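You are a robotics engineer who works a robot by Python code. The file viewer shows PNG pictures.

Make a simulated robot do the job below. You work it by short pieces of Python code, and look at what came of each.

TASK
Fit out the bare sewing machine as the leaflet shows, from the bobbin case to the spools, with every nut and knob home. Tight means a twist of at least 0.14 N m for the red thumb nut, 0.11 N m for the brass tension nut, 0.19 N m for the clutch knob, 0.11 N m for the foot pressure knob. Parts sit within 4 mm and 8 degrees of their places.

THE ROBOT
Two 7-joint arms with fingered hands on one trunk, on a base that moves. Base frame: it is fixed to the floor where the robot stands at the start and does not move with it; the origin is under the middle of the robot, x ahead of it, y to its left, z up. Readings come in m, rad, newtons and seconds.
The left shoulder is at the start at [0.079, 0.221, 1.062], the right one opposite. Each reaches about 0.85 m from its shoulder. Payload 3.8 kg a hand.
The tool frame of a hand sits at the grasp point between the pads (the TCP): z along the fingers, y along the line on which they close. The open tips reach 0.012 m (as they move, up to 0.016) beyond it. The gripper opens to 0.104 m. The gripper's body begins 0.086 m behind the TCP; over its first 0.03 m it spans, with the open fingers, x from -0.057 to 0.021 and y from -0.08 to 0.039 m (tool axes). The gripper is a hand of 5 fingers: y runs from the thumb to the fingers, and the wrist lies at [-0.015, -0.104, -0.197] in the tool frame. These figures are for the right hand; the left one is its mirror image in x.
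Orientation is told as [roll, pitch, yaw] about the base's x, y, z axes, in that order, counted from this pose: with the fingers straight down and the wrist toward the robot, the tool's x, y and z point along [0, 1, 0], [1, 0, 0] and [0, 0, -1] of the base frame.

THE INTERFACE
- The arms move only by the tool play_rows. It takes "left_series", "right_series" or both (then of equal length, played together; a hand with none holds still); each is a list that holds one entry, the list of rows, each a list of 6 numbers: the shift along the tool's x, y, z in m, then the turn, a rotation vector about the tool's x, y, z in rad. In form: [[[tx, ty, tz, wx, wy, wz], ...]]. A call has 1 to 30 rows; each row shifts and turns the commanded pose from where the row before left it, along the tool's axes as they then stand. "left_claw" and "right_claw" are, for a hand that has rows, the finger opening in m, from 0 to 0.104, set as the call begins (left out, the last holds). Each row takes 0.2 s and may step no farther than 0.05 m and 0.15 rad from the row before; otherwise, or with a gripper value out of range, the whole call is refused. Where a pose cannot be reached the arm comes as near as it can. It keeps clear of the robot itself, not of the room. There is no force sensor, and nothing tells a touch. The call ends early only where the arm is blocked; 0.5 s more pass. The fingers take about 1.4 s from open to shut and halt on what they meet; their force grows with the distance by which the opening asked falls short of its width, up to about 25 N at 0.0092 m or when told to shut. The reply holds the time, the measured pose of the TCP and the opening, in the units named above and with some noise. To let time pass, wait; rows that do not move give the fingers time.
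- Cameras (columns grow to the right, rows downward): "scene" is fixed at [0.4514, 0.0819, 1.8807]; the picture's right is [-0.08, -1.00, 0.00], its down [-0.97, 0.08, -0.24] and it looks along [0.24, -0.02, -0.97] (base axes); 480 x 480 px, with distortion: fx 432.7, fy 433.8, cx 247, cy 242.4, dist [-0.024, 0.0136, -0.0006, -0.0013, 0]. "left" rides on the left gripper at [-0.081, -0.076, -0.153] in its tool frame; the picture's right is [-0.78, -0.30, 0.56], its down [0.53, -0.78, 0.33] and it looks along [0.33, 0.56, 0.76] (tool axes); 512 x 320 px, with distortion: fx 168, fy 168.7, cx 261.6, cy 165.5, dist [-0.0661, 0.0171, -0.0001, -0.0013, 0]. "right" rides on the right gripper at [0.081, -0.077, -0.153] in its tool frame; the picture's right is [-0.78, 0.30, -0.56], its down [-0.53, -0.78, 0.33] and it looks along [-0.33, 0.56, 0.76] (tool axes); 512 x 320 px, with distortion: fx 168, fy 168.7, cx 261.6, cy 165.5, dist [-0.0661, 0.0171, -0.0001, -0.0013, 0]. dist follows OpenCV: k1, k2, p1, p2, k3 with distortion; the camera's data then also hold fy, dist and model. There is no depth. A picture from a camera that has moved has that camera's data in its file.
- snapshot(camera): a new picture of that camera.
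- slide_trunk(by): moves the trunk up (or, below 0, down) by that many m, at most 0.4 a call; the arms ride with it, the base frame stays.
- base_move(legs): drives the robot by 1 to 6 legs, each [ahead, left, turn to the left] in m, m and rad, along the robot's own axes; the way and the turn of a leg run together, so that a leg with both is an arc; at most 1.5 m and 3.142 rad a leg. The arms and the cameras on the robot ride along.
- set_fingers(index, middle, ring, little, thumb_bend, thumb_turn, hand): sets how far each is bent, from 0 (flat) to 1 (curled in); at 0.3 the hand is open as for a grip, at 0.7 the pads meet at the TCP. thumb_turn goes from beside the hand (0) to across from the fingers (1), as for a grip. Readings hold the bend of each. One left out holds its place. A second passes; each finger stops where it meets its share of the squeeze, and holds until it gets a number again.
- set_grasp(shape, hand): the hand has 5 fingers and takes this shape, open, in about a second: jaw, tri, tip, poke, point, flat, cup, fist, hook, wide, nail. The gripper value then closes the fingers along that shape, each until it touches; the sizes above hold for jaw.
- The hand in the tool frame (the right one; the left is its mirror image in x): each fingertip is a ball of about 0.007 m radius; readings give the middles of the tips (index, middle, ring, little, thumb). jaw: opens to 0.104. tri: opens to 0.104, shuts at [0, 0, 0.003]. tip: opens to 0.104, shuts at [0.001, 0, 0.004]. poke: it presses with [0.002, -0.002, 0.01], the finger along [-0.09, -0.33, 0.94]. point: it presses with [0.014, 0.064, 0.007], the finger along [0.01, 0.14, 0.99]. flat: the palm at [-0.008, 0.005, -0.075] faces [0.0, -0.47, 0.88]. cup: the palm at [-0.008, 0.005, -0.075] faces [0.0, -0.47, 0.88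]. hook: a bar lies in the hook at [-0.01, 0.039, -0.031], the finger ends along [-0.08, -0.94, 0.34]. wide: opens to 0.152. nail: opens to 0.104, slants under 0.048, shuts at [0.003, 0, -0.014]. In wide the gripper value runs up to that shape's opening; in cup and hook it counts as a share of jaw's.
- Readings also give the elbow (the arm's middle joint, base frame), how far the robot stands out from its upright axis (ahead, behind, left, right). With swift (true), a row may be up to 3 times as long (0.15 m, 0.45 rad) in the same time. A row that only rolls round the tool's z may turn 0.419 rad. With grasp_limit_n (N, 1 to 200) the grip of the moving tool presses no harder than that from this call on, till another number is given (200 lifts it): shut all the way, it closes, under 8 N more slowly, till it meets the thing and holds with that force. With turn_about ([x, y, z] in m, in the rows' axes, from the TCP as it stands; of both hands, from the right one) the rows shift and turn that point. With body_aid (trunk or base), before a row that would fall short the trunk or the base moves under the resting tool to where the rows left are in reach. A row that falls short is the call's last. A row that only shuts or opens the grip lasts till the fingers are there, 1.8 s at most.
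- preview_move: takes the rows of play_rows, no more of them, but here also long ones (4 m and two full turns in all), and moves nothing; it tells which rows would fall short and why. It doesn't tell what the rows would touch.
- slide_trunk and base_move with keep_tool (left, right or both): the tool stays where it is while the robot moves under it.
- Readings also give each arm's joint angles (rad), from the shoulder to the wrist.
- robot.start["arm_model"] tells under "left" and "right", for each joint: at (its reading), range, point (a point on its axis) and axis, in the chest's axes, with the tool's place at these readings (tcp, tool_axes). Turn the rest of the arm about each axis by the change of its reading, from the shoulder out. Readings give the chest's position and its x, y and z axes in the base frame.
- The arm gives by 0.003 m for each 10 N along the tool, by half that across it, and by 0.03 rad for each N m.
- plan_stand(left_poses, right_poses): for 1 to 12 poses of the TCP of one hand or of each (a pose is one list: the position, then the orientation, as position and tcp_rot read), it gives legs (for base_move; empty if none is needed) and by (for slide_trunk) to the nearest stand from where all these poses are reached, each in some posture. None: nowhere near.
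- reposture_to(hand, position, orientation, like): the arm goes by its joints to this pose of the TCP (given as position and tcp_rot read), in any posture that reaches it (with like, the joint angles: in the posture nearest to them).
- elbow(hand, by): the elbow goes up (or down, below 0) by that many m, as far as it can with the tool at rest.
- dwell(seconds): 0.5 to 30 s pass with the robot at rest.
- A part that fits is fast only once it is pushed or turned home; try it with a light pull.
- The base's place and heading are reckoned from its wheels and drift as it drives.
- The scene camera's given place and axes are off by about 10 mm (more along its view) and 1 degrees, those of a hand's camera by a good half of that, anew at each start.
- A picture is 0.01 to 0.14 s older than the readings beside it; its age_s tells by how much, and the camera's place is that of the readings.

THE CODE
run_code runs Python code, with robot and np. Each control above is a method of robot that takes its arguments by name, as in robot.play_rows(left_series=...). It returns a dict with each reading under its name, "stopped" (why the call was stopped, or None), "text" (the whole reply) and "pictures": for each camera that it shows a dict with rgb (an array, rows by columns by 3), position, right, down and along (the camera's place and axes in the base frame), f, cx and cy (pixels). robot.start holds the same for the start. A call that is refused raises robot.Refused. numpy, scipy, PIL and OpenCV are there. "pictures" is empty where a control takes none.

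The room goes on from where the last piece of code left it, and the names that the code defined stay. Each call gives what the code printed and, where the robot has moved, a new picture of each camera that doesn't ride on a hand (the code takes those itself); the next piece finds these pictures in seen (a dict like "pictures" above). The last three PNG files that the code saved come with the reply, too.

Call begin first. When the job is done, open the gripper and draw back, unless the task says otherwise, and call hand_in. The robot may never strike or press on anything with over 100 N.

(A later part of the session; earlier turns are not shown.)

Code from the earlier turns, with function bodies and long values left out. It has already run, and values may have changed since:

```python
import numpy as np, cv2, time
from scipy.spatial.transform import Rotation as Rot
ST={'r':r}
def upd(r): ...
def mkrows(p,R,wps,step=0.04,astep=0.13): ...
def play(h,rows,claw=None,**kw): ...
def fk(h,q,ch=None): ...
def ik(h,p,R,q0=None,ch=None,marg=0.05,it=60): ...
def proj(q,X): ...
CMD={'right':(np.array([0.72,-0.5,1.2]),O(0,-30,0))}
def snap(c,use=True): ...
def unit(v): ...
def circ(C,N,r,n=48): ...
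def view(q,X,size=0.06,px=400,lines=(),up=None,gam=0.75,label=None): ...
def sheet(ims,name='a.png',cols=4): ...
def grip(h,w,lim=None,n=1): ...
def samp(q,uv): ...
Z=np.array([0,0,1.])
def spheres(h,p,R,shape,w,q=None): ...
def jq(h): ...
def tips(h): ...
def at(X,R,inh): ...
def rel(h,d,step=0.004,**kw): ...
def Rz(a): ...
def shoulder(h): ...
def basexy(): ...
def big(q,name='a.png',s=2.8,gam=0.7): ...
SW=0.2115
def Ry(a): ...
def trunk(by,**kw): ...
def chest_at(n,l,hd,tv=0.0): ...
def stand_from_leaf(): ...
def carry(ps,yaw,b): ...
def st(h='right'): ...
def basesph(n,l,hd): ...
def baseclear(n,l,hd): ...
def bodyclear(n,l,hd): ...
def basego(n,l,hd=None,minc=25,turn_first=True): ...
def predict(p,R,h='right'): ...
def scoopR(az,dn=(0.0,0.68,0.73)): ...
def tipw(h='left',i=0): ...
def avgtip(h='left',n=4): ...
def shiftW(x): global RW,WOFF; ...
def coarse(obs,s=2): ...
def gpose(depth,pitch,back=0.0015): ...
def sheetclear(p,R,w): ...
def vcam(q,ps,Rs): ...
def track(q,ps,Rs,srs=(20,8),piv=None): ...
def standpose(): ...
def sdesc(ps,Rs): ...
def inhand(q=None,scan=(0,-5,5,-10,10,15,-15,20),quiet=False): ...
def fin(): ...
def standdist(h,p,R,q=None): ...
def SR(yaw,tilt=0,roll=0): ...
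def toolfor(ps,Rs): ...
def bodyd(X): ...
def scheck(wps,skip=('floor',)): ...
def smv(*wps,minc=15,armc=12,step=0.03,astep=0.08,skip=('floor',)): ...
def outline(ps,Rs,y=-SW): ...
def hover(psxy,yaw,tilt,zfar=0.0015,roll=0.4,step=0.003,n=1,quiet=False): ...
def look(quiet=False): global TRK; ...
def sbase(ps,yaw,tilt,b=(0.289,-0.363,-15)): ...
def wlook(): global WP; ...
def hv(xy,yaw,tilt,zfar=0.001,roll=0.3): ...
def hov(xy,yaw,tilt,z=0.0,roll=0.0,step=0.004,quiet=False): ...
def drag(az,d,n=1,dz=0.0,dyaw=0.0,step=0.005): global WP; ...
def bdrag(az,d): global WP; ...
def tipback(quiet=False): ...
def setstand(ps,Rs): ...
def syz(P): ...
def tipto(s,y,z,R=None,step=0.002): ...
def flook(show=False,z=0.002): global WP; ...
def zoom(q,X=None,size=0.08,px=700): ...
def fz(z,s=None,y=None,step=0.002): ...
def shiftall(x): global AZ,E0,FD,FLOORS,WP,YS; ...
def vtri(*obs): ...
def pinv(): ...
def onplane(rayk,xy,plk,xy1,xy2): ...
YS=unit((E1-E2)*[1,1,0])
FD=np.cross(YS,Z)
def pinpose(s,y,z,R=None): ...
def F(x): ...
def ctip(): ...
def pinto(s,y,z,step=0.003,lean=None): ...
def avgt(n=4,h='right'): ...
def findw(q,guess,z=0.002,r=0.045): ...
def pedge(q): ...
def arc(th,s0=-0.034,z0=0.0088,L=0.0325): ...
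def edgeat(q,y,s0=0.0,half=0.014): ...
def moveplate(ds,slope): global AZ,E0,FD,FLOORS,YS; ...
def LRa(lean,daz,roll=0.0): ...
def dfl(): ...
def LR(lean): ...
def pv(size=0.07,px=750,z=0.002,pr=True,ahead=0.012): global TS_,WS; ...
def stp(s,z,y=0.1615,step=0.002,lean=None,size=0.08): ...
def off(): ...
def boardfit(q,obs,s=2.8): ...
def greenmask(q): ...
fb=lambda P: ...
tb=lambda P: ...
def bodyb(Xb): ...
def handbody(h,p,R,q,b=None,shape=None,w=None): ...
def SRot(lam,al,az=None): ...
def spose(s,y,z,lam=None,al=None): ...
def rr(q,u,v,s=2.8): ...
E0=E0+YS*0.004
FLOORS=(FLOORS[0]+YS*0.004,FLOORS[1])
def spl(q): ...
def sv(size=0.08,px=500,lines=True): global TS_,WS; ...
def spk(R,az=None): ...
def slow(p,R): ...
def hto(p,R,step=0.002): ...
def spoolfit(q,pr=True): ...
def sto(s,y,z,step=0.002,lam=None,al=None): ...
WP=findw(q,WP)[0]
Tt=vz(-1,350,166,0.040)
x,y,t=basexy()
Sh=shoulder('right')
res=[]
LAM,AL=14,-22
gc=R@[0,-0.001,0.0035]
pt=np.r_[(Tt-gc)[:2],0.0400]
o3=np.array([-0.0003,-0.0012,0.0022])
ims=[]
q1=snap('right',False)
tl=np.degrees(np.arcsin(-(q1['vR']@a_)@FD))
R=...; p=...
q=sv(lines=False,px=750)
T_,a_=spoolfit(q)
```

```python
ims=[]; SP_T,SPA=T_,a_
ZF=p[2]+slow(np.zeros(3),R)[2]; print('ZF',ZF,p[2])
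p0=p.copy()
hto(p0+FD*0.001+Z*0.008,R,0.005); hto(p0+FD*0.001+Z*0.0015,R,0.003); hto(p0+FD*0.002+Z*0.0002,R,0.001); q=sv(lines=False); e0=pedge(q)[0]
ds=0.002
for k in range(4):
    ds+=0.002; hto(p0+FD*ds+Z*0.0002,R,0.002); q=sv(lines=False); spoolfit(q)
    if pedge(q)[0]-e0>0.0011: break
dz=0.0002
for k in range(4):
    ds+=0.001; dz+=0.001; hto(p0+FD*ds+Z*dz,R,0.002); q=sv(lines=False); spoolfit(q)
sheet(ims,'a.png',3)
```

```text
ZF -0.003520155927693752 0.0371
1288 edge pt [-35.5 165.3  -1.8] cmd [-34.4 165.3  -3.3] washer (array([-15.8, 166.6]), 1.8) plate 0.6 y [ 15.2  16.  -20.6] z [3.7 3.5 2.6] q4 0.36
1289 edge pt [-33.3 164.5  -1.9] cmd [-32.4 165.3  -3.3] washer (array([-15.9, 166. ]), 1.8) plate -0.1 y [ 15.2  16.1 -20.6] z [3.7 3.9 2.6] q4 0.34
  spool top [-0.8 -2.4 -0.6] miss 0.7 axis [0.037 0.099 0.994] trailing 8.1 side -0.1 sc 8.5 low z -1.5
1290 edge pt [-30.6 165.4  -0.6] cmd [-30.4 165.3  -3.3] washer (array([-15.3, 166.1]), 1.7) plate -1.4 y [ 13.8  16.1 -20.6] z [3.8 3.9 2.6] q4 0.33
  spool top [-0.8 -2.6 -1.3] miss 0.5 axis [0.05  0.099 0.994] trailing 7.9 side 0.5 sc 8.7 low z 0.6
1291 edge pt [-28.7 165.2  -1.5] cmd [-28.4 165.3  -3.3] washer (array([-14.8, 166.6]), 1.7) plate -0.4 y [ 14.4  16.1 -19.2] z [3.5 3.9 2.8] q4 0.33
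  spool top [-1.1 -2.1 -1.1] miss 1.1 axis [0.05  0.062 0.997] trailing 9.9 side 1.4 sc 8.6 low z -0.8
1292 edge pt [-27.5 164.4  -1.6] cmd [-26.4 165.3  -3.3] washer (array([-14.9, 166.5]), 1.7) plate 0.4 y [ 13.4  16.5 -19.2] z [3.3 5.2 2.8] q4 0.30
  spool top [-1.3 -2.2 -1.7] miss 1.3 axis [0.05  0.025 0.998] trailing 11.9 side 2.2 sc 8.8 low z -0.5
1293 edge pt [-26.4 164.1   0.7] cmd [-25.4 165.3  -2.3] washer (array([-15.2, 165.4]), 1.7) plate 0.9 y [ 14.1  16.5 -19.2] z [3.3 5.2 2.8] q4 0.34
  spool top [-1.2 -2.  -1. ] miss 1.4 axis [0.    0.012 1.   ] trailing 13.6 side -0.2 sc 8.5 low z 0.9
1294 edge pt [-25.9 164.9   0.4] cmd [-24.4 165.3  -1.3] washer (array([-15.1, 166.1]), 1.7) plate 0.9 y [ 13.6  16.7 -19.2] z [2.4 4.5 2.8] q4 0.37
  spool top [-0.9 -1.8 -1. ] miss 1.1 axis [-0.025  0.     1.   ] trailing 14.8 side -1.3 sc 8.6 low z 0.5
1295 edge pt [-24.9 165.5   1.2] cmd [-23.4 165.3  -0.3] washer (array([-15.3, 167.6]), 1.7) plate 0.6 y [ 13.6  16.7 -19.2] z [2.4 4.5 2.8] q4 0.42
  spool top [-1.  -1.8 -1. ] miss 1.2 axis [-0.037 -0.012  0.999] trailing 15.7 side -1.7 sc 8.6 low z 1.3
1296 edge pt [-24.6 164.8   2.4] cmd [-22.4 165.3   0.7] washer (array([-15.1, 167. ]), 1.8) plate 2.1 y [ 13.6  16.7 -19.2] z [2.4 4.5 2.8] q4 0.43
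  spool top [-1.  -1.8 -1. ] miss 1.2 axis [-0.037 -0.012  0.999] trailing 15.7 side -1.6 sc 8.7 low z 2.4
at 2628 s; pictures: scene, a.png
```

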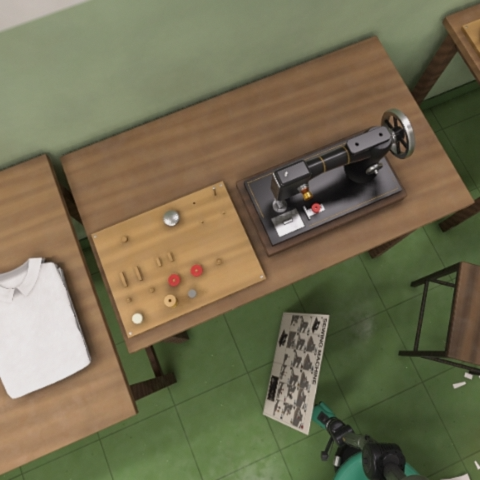

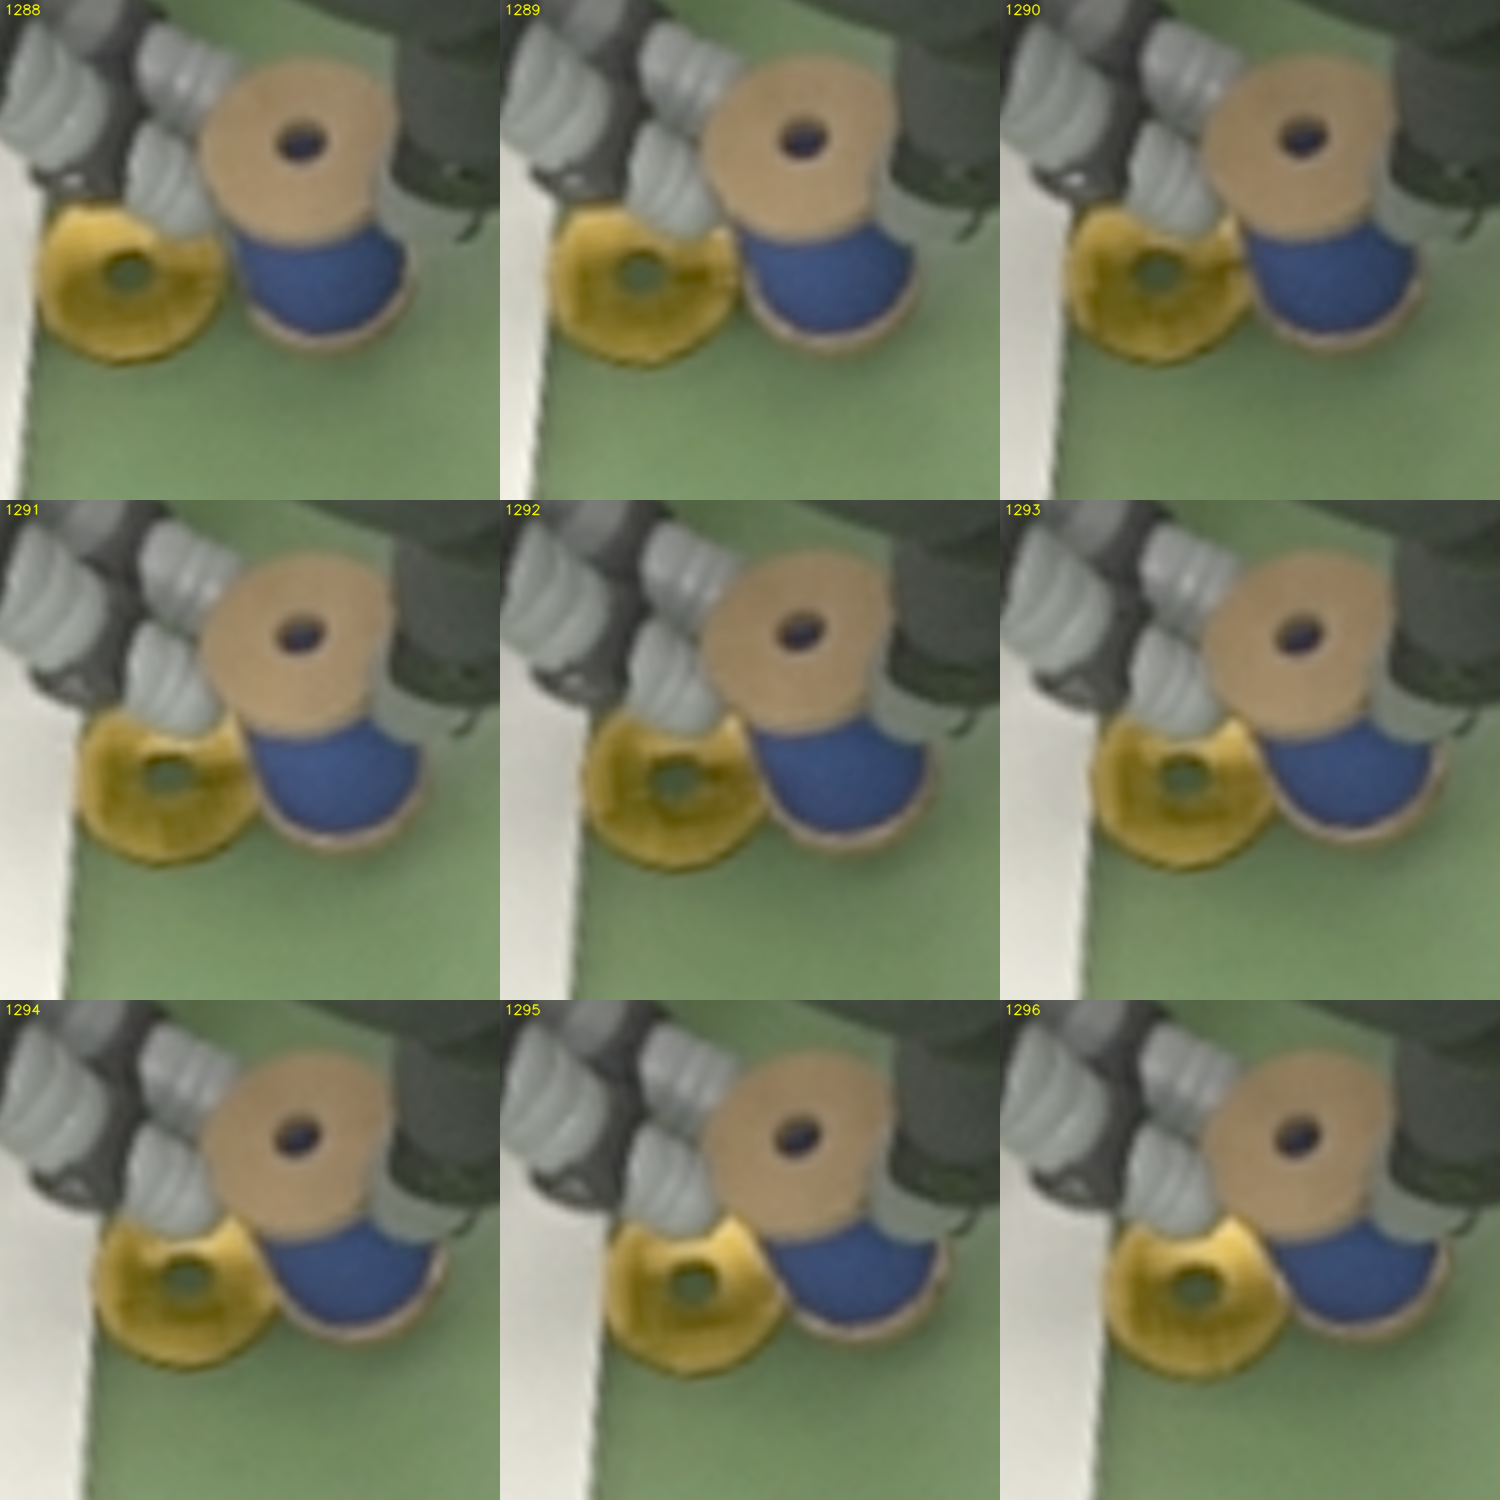

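```python
ims=[]
for k in range(3):
    ds+=0.001; dz+=0.002; hto(p0+FD*ds+Z*dz,R,0.003); q=sv(lines=False); spoolfit(q)
sheet(ims,'a.png',3)
```

```text
1297 edge pt [-22.8 164.9   4.4] cmd [-21.4 165.3   2.7] washer (array([-15.2, 166.4]), 1.6) plate 1.4 y [ 13.6  16.2 -18.7] z [2.4 3.8 2.4] q4 0.47
  spool top [-1.1 -1.9 -0.8] miss 1.2 axis [-0.012  0.025  1.   ] trailing 13.1 side -1.1 sc 8.7 low z 4.5
1298 edge pt [-22.2 165.1   6.4] cmd [-20.4 165.3   4.7] washer (array([-15. , 166.8]), 1.7) plate 0.9 y [ 13.6  16.2 -18.7] z [2.4 3.8 2.4] q4 0.52
  spool top [-1.1 -1.9 -0.8] miss 1.3 axis [-0.012  0.025  1.   ] trailing 13.1 side -1.1 sc 8.8 low z 6.4
1299 edge pt [-21.  165.    8.4] cmd [-19.4 165.3   6.7] washer (array([-15.2, 166.8]), 1.7) plate 1.1 y [ 13.6  16.2 -18.7] z [2.4 3.8 2.4] q4 0.55
  spool top [-1.1 -1.9 -0.8] miss 1.3 axis [-0.012  0.025  1.   ] trailing 13.2 side -1.1 sc 8.7 low z 8.5
at 2630 s; pictures: scene, a.png
```

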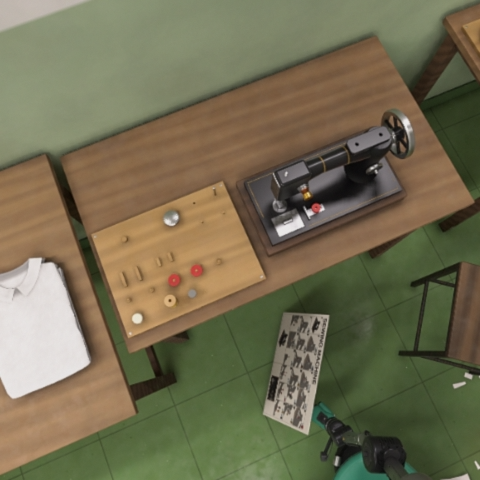

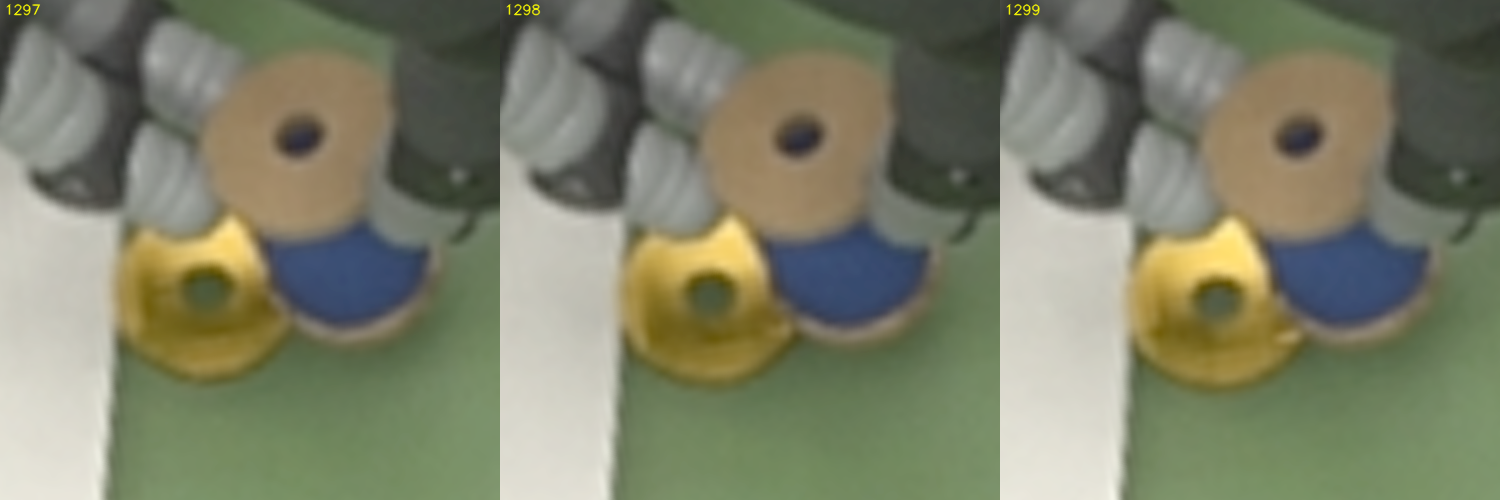

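```python
ps,Rs=FLOORS; print(ps,Rs,SW); U=Rs@Ry(np.radians(-30))@[0,0,1.]; NS=Rs@Ry(np.radians(-30))@[1.,0,0]; print(U,NS,syz(ps+U*0.3),syz(shoulder('left')))
```

```text
[ 0.364  -0.1563  0.    ] [[ 0.5942 -0.8043  0.    ]
 [ 0.8043  0.5942  0.    ]
 [ 0.      0.      1.    ]] 0.2115
[-0.2971 -0.4021  0.866 ] [0.5146 0.6965 0.5   ] [ 0.036  -0.      0.2598] [-0.1077  0.6951  0.8696]
at 2630 s; pictures: none, as the robot has not moved
```

```python
Rr_=SRot(16,-22); pr_=at(E0+FD*-0.031+YS*0.166,Rr_,[0,0.012,0.0415]); qr_,e=ik('right',pr_,Rr_,jq('right'),marg=0.0); print(qr_.round(2),e)
Yr,br,_=spheres('right',pr_,Rr_,'tri',0.02,qr_); res=[]; rg=np.random.default_rng(0)
for u in (0.275,0.25):
  for beta in (0,20,40,60,80):
    for sg in (1,-1):
      for tw in (-15,0,15):
        z=unit(-YS*np.cos(np.radians(beta))-U*np.sin(np.radians(beta))); yv=NS*sg; R=np.c_[np.cross(yv,z),yv,z]; R=R@Rot.from_rotvec([np.radians(tw),0,0]).as_matrix()
        p=ps+U*u+YS*0.187-NS*0.002
        for k in range(4):
            q_,e=ik('left',p,R,np.array([1.1,-0.1,-1.0,0.7,0,0,0])*(k>0)+jq('left')*(k==0)+rg.normal(0,0.7,7)*(k>1),marg=0.05)
            if e<1e-3:
                X,a,N=spheres('left',p,R,'jaw',0.02,q_); dd=(np.linalg.norm(X[:,None]-Yr[None],axis=2)-a[:,None]-br[None]).min()
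                res.append((round(q_[3],2),u,beta,sg,tw,round(dd*1e3),handbody('left',p,R,q_,shape='jaw',w=0.02),q_.round(2))); break
res.sort(key=lambda t:-t[0])
for r in res[:20]: print(r)
```

```text
[ 0.75  0.31 -1.86  0.45 -0.42 -0.41  2.47] 8.059501881714798e-05
(np.float64(0.68), 0.275, 40, -1, 15, -15, (14, 'arm'), array([ 1.13, -0.31, -2.24,  0.68, -0.53, -0.05, -0.36]))
(np.float64(0.53), 0.275, 40, -1, 0, -2, (15, 'arm'), array([ 1.13, -0.35, -2.06,  0.53, -0.98,  0.38, -0.04]))
at 2630 s; pictures: none, as the robot has not moved
```

```python
ims=[]; SP_T,SPA=spoolfit(q); moveplate(0.0011,0.0); WP=findw(q,WP)[0]; yw_=syz(WP)[1]
def holexy(q,guess,z=0.040,r=0.008):
    g=np.mgrid[-r:r:0.00025,-r:r:0.00025].reshape(2,-1).T; P=np.c_[g+guess[:2],np.full(len(g),z)]; v=samp(q,proj(q,P))[:,0]; i=v.argmin()
    w=np.clip(np.percentile(v,70)*0.55-v,0,None)*(np.linalg.norm(P-P[i],axis=1)<0.005); return (P*w[:,None]).sum(0)/w.sum()
def putdown(gap=0.001):
    R=CMD['right'][1]; K=E0+FD*(-0.0305-gap)+YS*yw_; o=np.array([-0.0003,-0.0012,0.0020]); p=at(K,R,spk(R))-o; p[2]=-slow(np.zeros(3),R)[2]-o[2]
    hto(p+Z*0.007,R,0.004); hto(p+Z*0.002,R,0.002); hto(p-Z*0.0003,R,0.001); sv(); grip('right',0.046,9); upd(robot.dwell(seconds=0.5)); q=sv(lines=False)
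    return holexy(q,K-FD*0.014)
Tt=putdown(); print(syz(Tt)*1e3)
def centre(lam,al=-22,z=0.0398):
    R=SRot(lam,al); gc=R@[0,-0.002,0.0035]; pt=np.r_[(Tt-gc)[:2],z]; o=np.array([-0.0003,-0.0012,0.0020]); hto(pt-o,R,0.002); q=snap('right',False); print((q['vp']-pt)*1e3,jq('right'),handbody('right',*CMD['right'],jq('right')))
    ims.append(view(q,Tt-Z*0.02,0.08,500,[circ(Tt,Z,0.0143),circ(Tt,Z,0.0035),circ(Tt-Z*0.036,Z,0.0124),circ(Tt-Z*0.04,Z,0.0143)],up=-YS,gam=0.7)); return q
q=centre(17); sheet(ims,'a.png',3)
```

```text
spool top [-1.1 -1.9 -0.8] miss 1.3 axis [-0.012  0.025  1.   ] trailing 13.2 side -1.1 sc 8.7 low z 8.5
1300 edge pt [-30.6 166.7   1.2] cmd [-30.4 167.3  -2.3] washer (array([-15.2, 166.1]), 1.6) plate -0.1 y [ 12.9  14.6 -18.2] z [2.6 3.8 2.6] q4 0.36
1301 edge pt [-31.  166.9   1.1] cmd [-30.4 167.3  -2.3] washer (array([-15.7, 165.1]), 2.1) plate -0.1 y [ 30.1  29.4 -31. ] z [3.8 3.9 2.9] q4 0.36
[-47.2285 165.4482  40.    ]
[ 0.6292  0.6142 -0.4173] [ 0.73   0.295 -1.836  0.4   -0.457 -0.375  2.492] (24, 'thumb')
at 2637 s; pictures: scene, a.png
```

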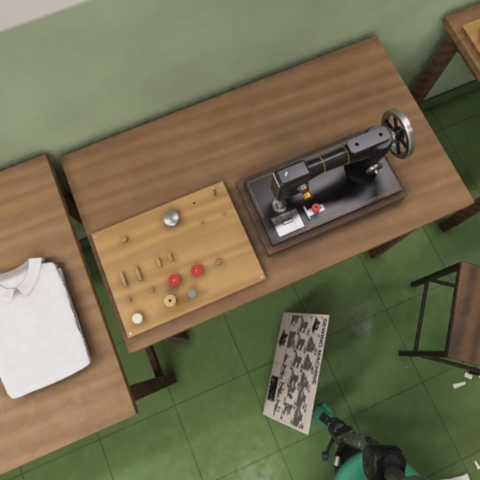

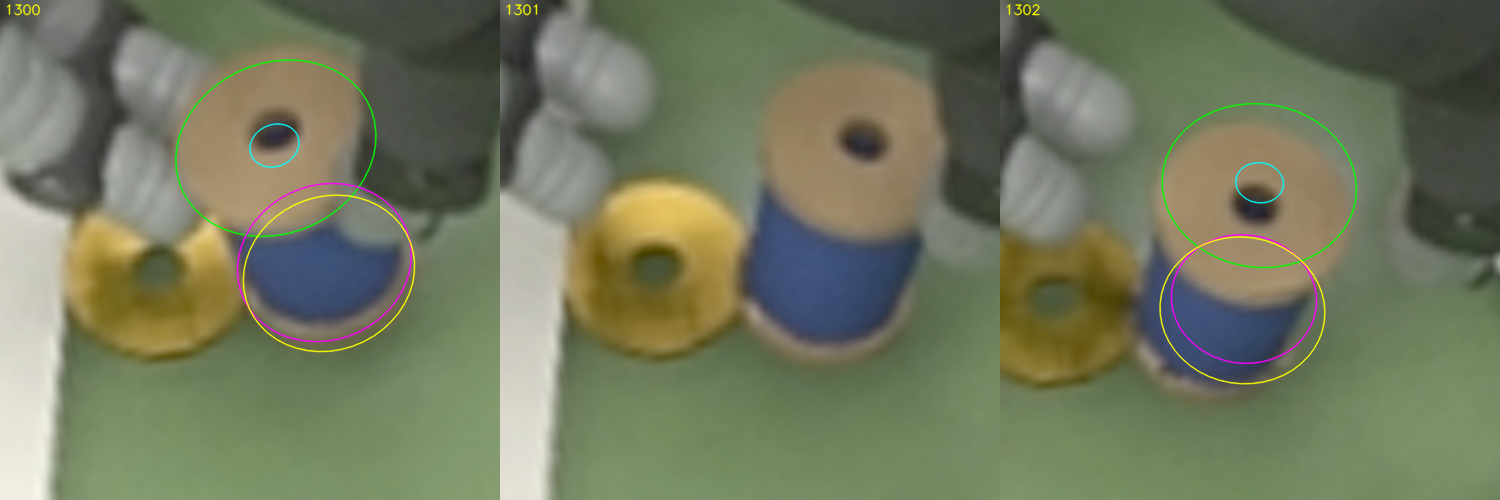

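```python
ims=[]
for k in range(3):
    upd(robot.dwell(seconds=0.7)); q=snap('right',False); T1=holexy(q,Tt,0.041); print(syz(T1)*1e3)
    ims.append(view(q,Tt-Z*0.02,0.07,500,[circ(T1,Z,0.0143),circ(T1,Z,0.0035),circ(T1-Z*0.036,Z,0.0124),circ(T1-Z*0.04,Z,0.0143)],up=-YS,gam=0.7))
sheet(ims,'a.png',3)
```

```text
[-46.5482 170.1902  41.    ]
[-46.5092 170.1591  41.    ]
[-46.5403 170.2163  41.    ]
at 2639 s; pictures: scene, a.png
```

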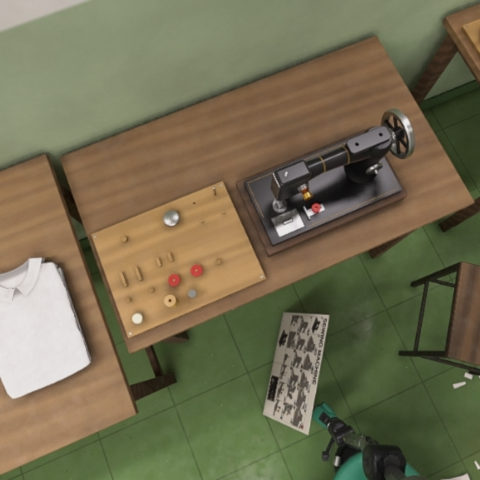

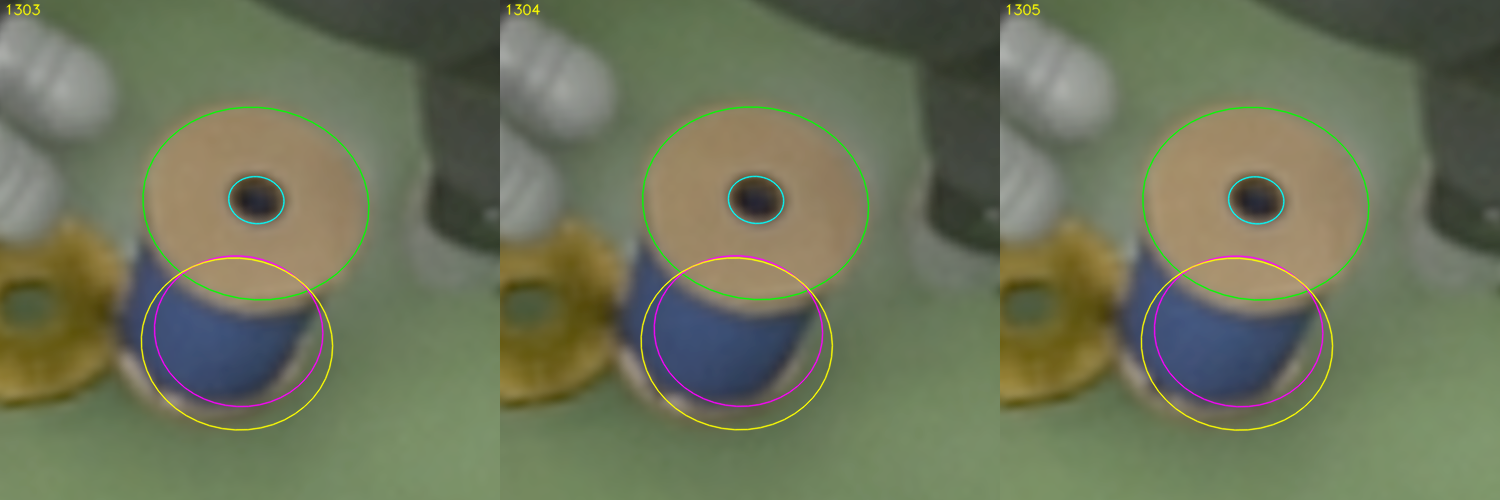

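```python
ims=[]; Tt=T1+FD*0.0007; q=centre(16,z=0.0395)
grip('right',0.0,9); q=snap('right',False); SP_T,SPA=spoolfit(q); fin(); ims.append(view(q,Tt-Z*0.03+FD*0.013,0.08,500,spl(q),up=-YS,gam=0.7))
rel('right',Z*0.002,step=0.002); rel('right',-FD*0.006,step=0.003); q=sv(); SP_T,SPA=spoolfit(q); sheet(ims,'a.png',3)
```

```text
[-0.0606  0.7293  1.0642] [ 0.724  0.288 -1.834  0.396 -0.497 -0.387  2.532] (21, 'thumb')
  spool top [-1.1 -4.9 -0.9] miss 1.9 axis [0.128 0.348 0.929] trailing -5.6 side -0.6 sc 8.6 low z 2.0
  w 0.0215 tips y [ 14.5  16.   -6.8  -8.7 -20.4] z [  3.9   3.5 -62.1 -66.2   2. ]
1308 edge pt [-33.4 167.8   7.8] cmd [-35.5 170.3   3.3] washer (array([-15.1, 165.7]), 1.9) plate 0.1 y [  9.6  12.4 -18.2] z [3.7 3.1 2.9] q4 0.49
  spool top [-0.9 -8.2 -0.2] miss 3.6 axis [0.155 0.433 0.888] trailing -11.3 side -1.1 sc 7.7 low z 4.6
at 2644 s; pictures: scene, a.png
```

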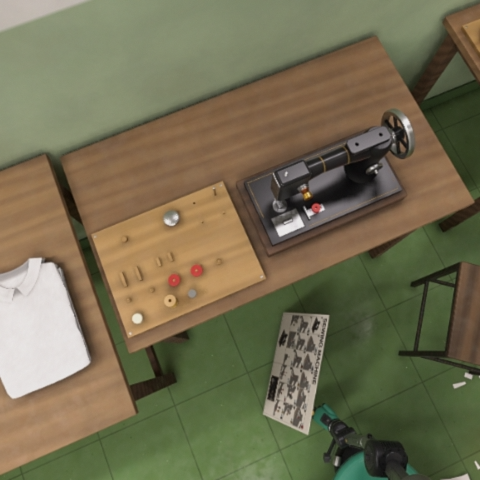

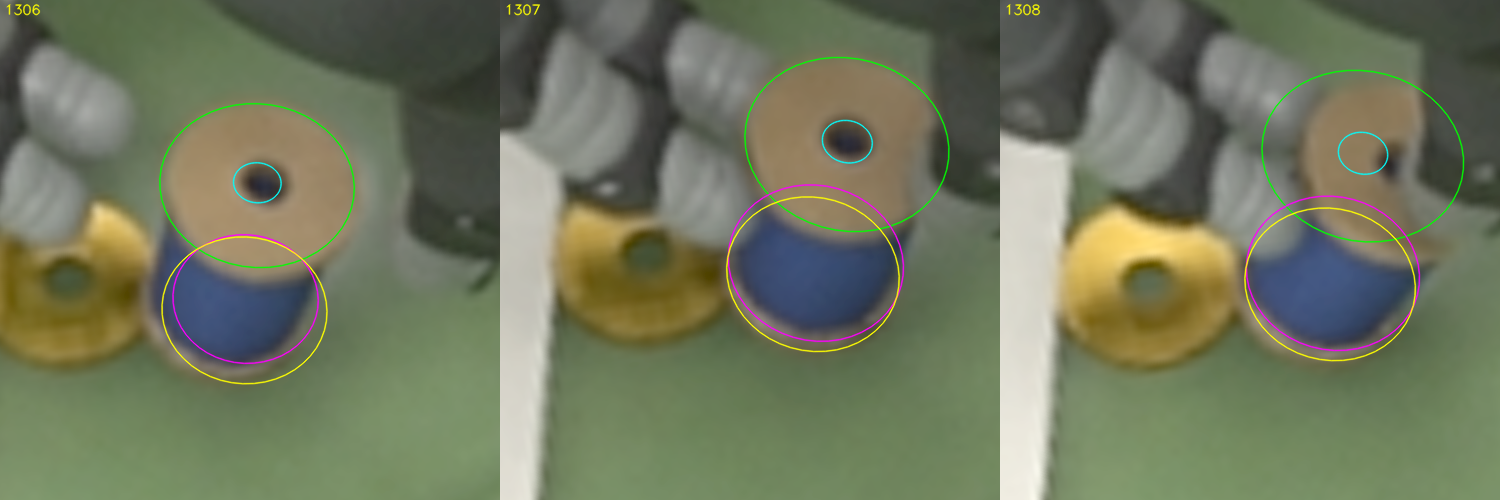

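```python
ims=[]; grip('right',0.05,9); upd(robot.dwell(seconds=1.0)); q=sv(lines=False,px=750,size=0.1); sheet(ims,'a.png',1)
```

```text
1309 edge pt [-35.2 170.2   8. ] cmd [-34.9 171.5   5.2] washer (array([-15.4, 165.1]), 1.8) plate -0.4 y [ 32.2  31.7 -32.3] z [4.  4.1 3.1] q4 0.48
at 2647 s; pictures: scene, a.png
```

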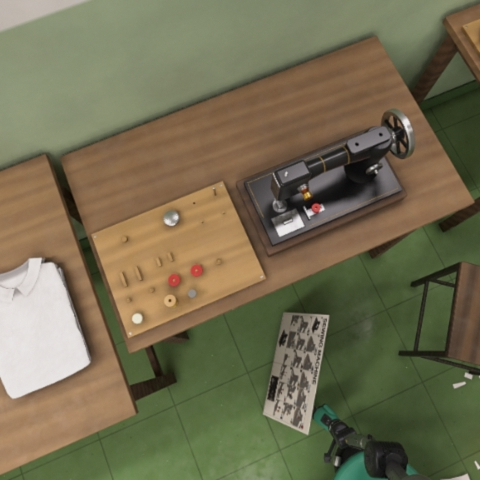

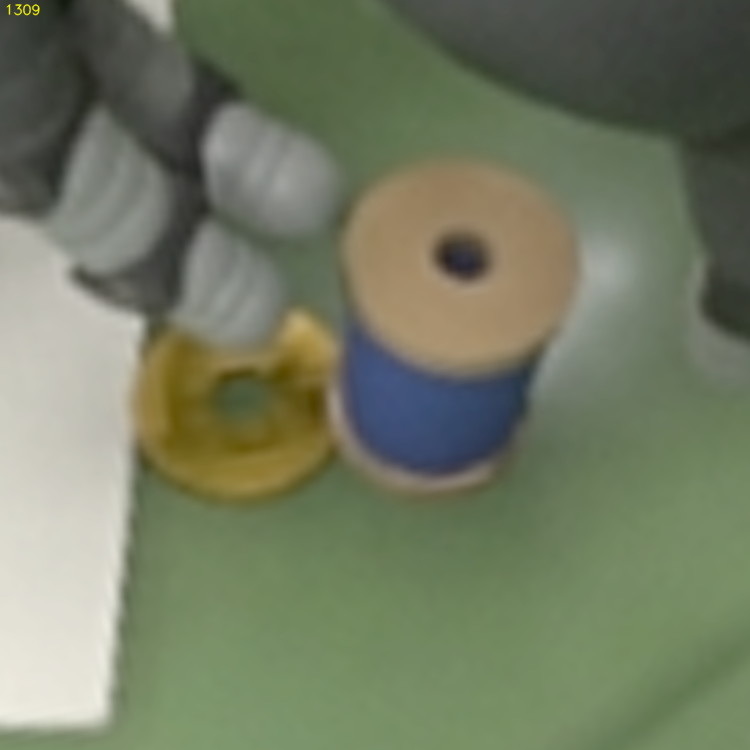

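```python
import inspect
ims=[]
q=snap('right',False); big(q,'a.png'); print(q['id']); st('right'); st('left')
ql=snap('left',False); big(ql,'b.png')
Tt=holexy(q,E0+FD*(-0.045)+YS*0.167); print(syz(Tt)*1e3)
f=findw(q,WP); print(f, None if f is None else syz(f[0])*1e3, pedge(q)*1e3)
ims=[view(q,Tt-Z*0.03+FD*0.01,0.09,700,[circ(Tt,Z,0.0143),circ(Tt,Z,0.0035),circ(Tt-Z*0.036,Z,0.0143),circ(Tt-Z*0.04,Z,0.0143)],up=-YS,gam=0.7), view(q,Tt-Z*0.03+FD*0.01,0.09,700,up=-YS,gam=0.7)]
sheet(ims,'c.png') if 'name' in inspect.signature(sheet).parameters else None
```

```text
1310
[ 0.09  -0.244  0.043] [-6.1 15.  30.8] [ 0.72  0.33 -1.83  0.48 -0.48 -0.42  2.5 ] elb [ 0.03 -0.3   0.59] [(27, 'gus1', 'ring'), (28, 'floor', 'index')] 0.8897
[-0.176  0.192  0.439] [-149.8   69.4  -74.2] [ 1.14  0.52 -0.96  0.76  1.75 -2.01  0.5 ] elb [-0.35  0.23  0.66] [(368, 'floor', 'little'), (455, 'sheet', 'index')] 0.8897
[-46.9445 166.2261  40.    ]
(array([ 0.1114, -0.2196,  0.002 ]), np.float32(0.0018100841)) [-16.1059 165.5347   2.    ] [-0.375 -1.     0.   ]
at 2647 s; pictures: a.png, b.png
```

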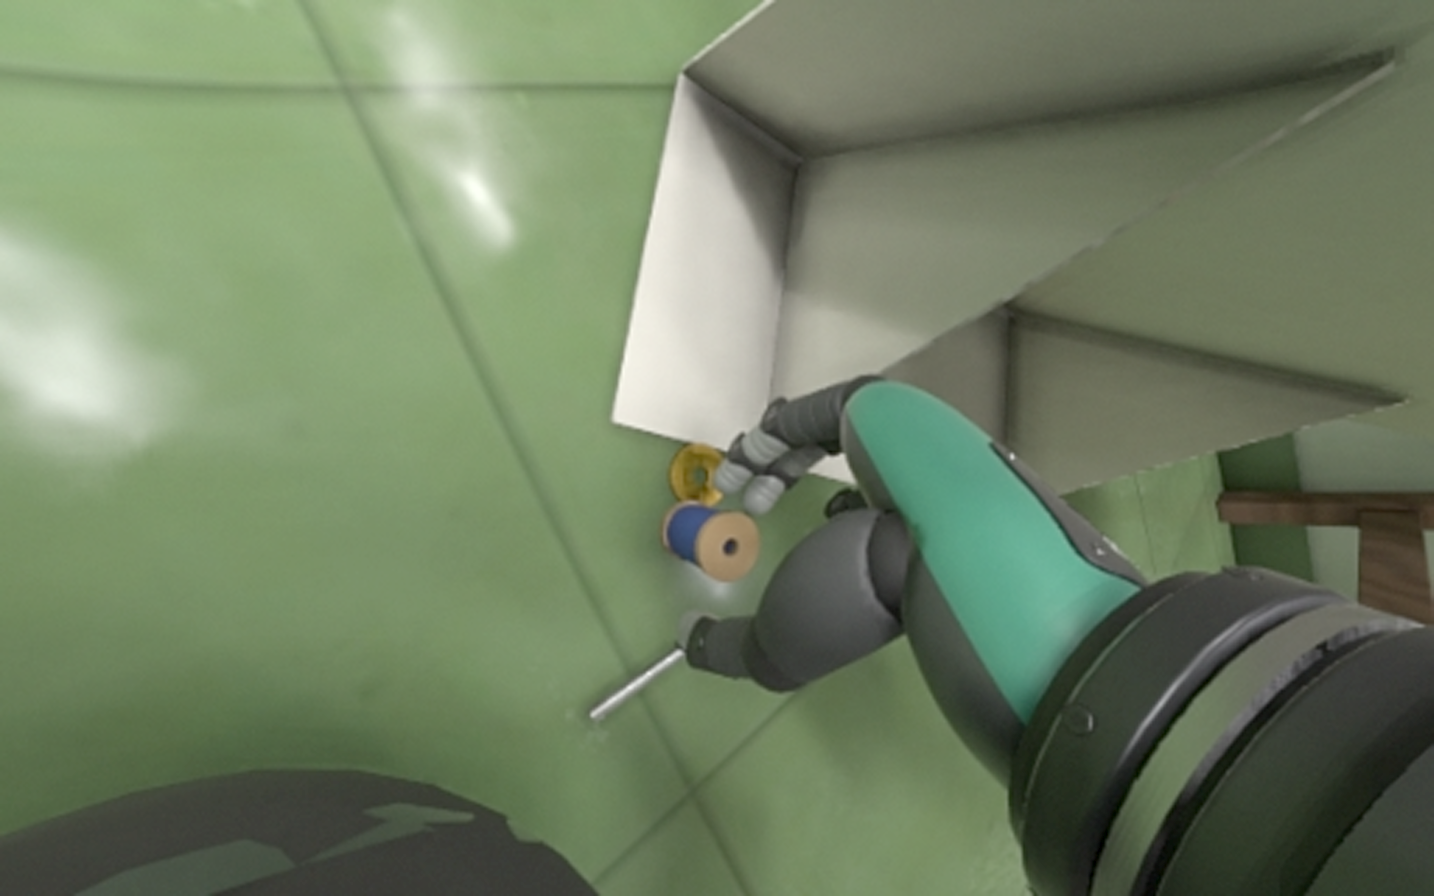

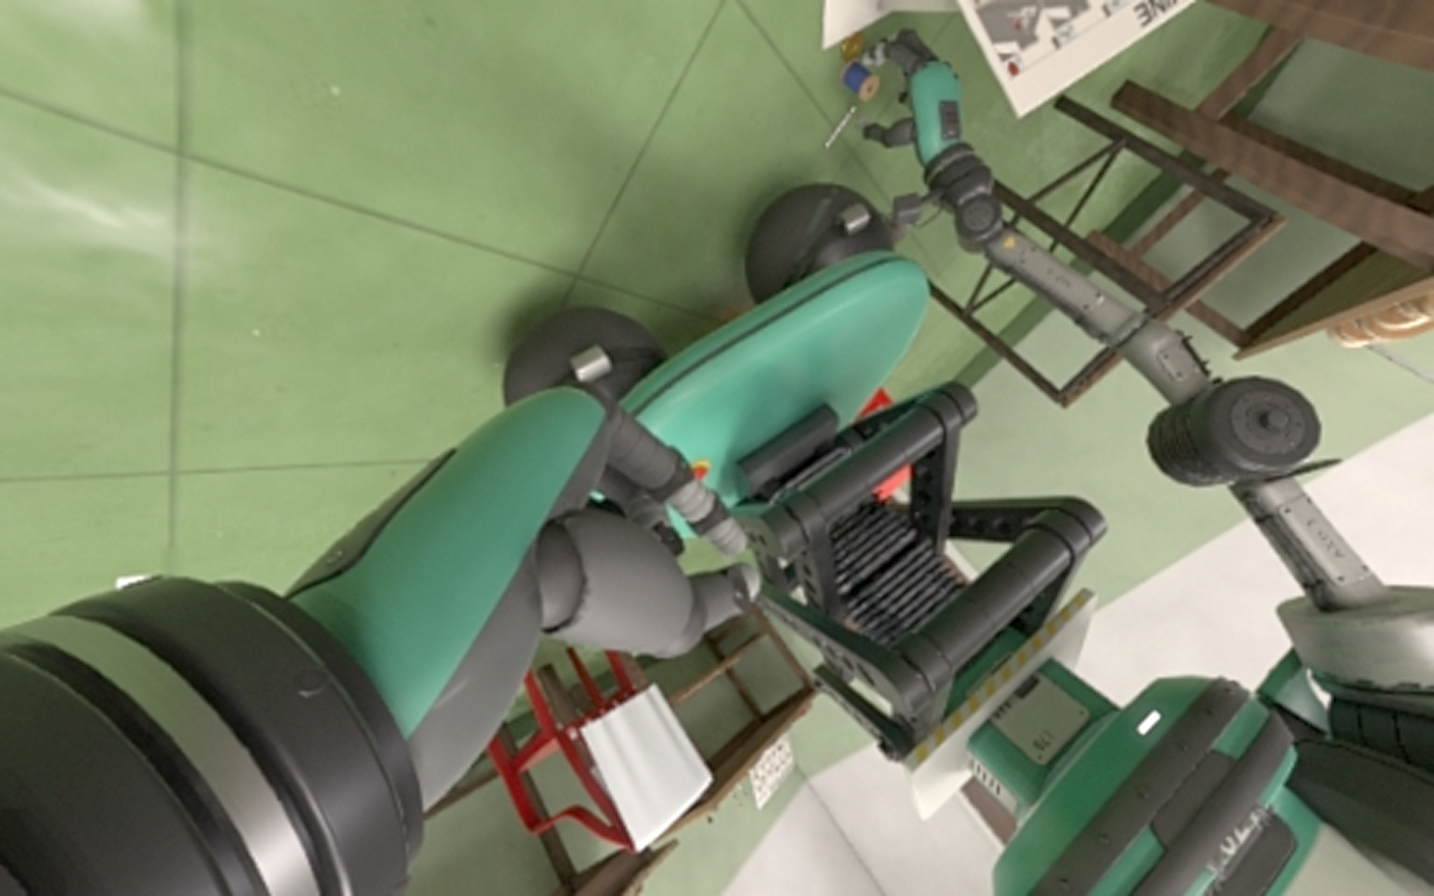

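```python
sheet(ims,'c.png',2)
print(LAM,AL,ZF,yw_)
```

```text
14 -22 -0.003520155927693752 0.1668282061387967
at 2647 s; pictures: c.png
```

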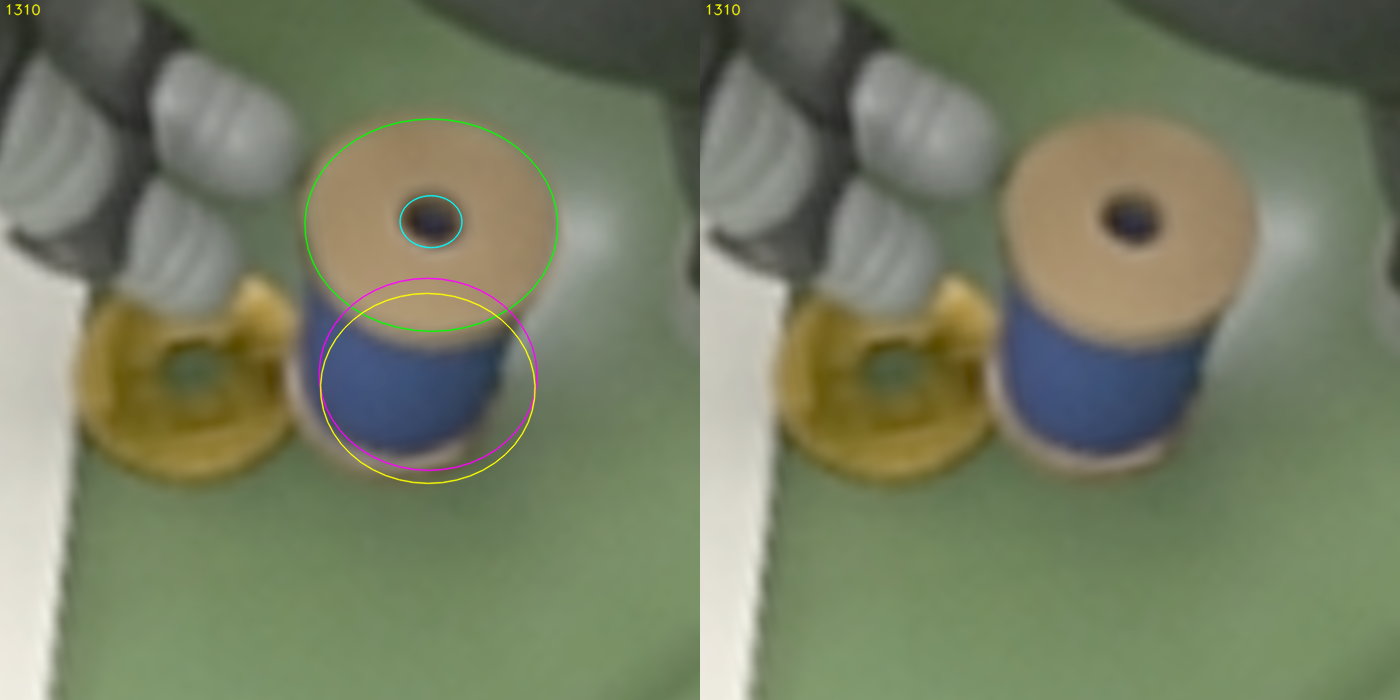

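```python
ims=[]
q=centre(14,-22,0.0405)
grip('right',0.0,6); fin()
p,R=CMD['right']
hto(p-FD*0.007,R,0.002)
hto(p-FD*0.007-Z*0.001,R,0.001)
q=snap('right',False); ims.append(view(q,Tt-Z*0.02,0.08,500,up=-YS,gam=0.7))
grip('right',0.046,9); upd(robot.dwell(seconds=0.5))
q=snap('right',False); Tt=holexy(q,Tt-FD*0.005); print(syz(Tt)*1e3); f=findw(q,WP); print(syz(f[0])*1e3,pedge(q)*1e3)
ims.append(view(q,Tt-Z*0.02,0.08,500,[circ(Tt,Z,0.0143),circ(Tt,Z,0.0035),circ(Tt-Z*0.036,Z,0.0124),circ(Tt-Z*0.04,Z,0.0143)],up=-YS,gam=0.7))
sheet(ims,'a.png',3)
```

```text
[ 0.6019  1.1245 -0.0981] [ 0.712  0.291 -1.834  0.389 -0.597 -0.412  2.637] (19, 'cam')
  w 0.02 tips y [ 15.7  14.7  -6.8  -7.3 -21.8] z [  3.8   3.7 -60.  -65.9   2.7]
[-45.2185 165.9271  40.    ]
[-13.606  165.5167   2.    ] [ 0.625 -1.     0.   ]
at 2654 s; pictures: scene, a.png
```

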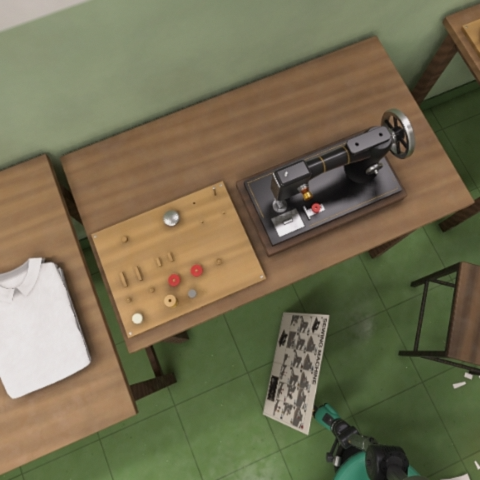

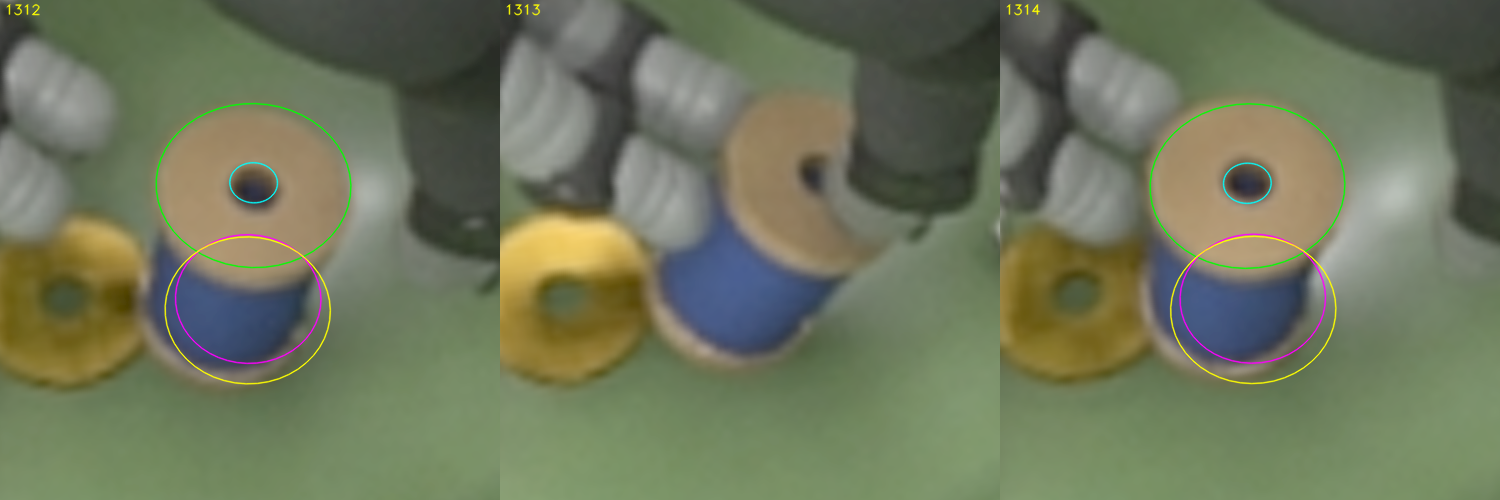

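```python
ims=[]
q=centre(14,-22,0.0392)
grip('right',0.0,6); fin()
p,R=CMD['right']
q=snap('right',False); T,a=spoolfit(q); ims.append(view(q,Tt-Z*0.02,0.08,500,up=-YS,gam=0.7))
hto(p+Z*0.005,R,0.002); hto(p+Z*0.005-FD*0.014,R,0.004)
q=snap('right',False); T,a=spoolfit(q); ims.append(view(q,Tt-Z*0.02,0.08,500,up=-YS,gam=0.7)); print(syz(q['vp']+q['vR']@(T+a*0.04))*1e3)
sheet(ims,'a.png',3)
```

```text
[0.4448 1.3331 0.4216] [ 0.707  0.274 -1.827  0.356 -0.62  -0.398  2.656] (20, 'cam')
  w 0.0231 tips y [ 15.1  14.6  -6.8  -7.8 -23. ] z [  3.6   4.1 -57.8 -63.7   3.5]
  spool top [-0.5 -3.6  1.7] miss 0.1 axis [0.129 0.317 0.94 ] trailing -5.8 side -0.0 sc 8.5 low z -1.0
  spool top [1.1 3.1 6. ] miss 4.4 axis [0.047 0.309 0.95 ] trailing -3.7 side -4.1 sc 8.1 low z -1.5
[-50.3332 160.9797  -0.2802]
at 2659 s; pictures: scene, a.png
```

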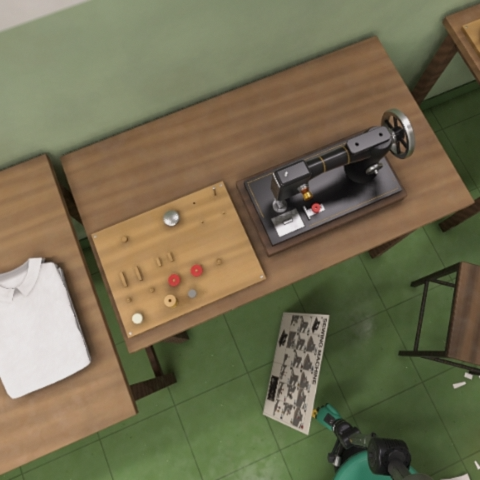

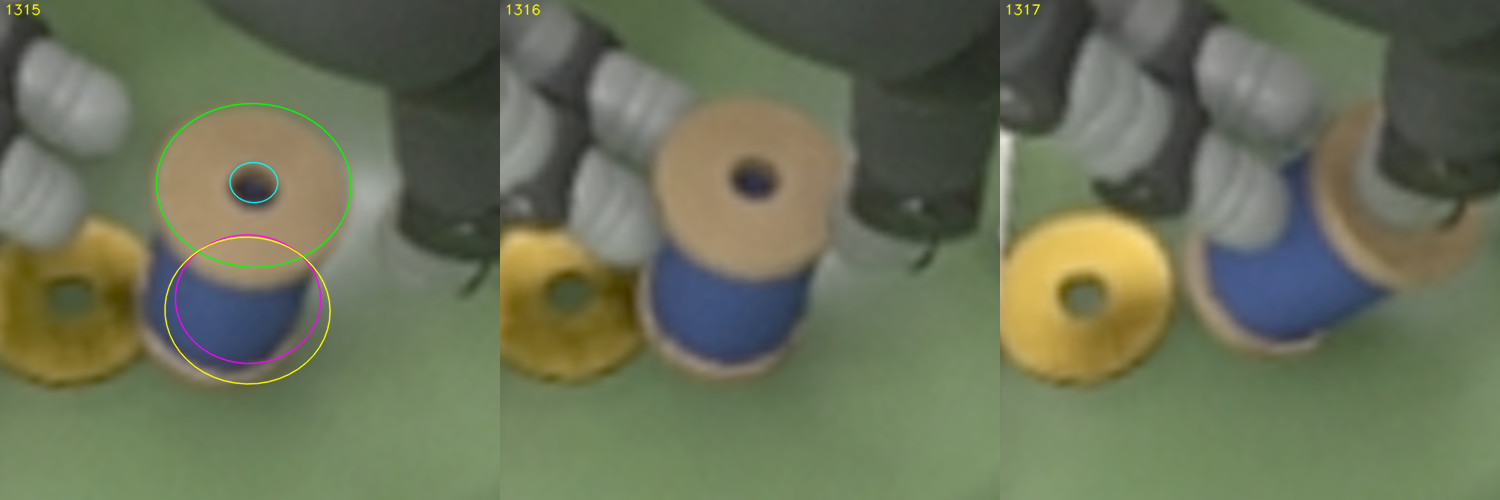

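```python
ims=[]; fin()
q=snap('right',False); ims.append(view(q,Tt-Z*0.02-FD*0.01,0.09,500,up=-YS,gam=0.7))
p,R=CMD['right']
hto(p+FD*0.005-Z*0.001,R,0.0015)
q=snap('right',False); ims.append(view(q,Tt-Z*0.02-FD*0.01,0.09,500,up=-YS,gam=0.7)); fin()
ql=snap('left',False); ims.append(view(ql,Tt-Z*0.02-FD*0.01,0.15,500,gam=0.7))
sheet(ims,'a.png',3)
```

```text
w 0.0126 tips y [  7.5   8.7  -5.4  -7.1 -15.4] z [  2.9   2.7 -62.9 -67.8   1.8]
  w 0.0128 tips y [  7.3   8.7  -5.4  -7.1 -16.1] z [  3.2   2.7 -62.9 -67.8   2. ]
at 2660 s; pictures: scene, a.png
```

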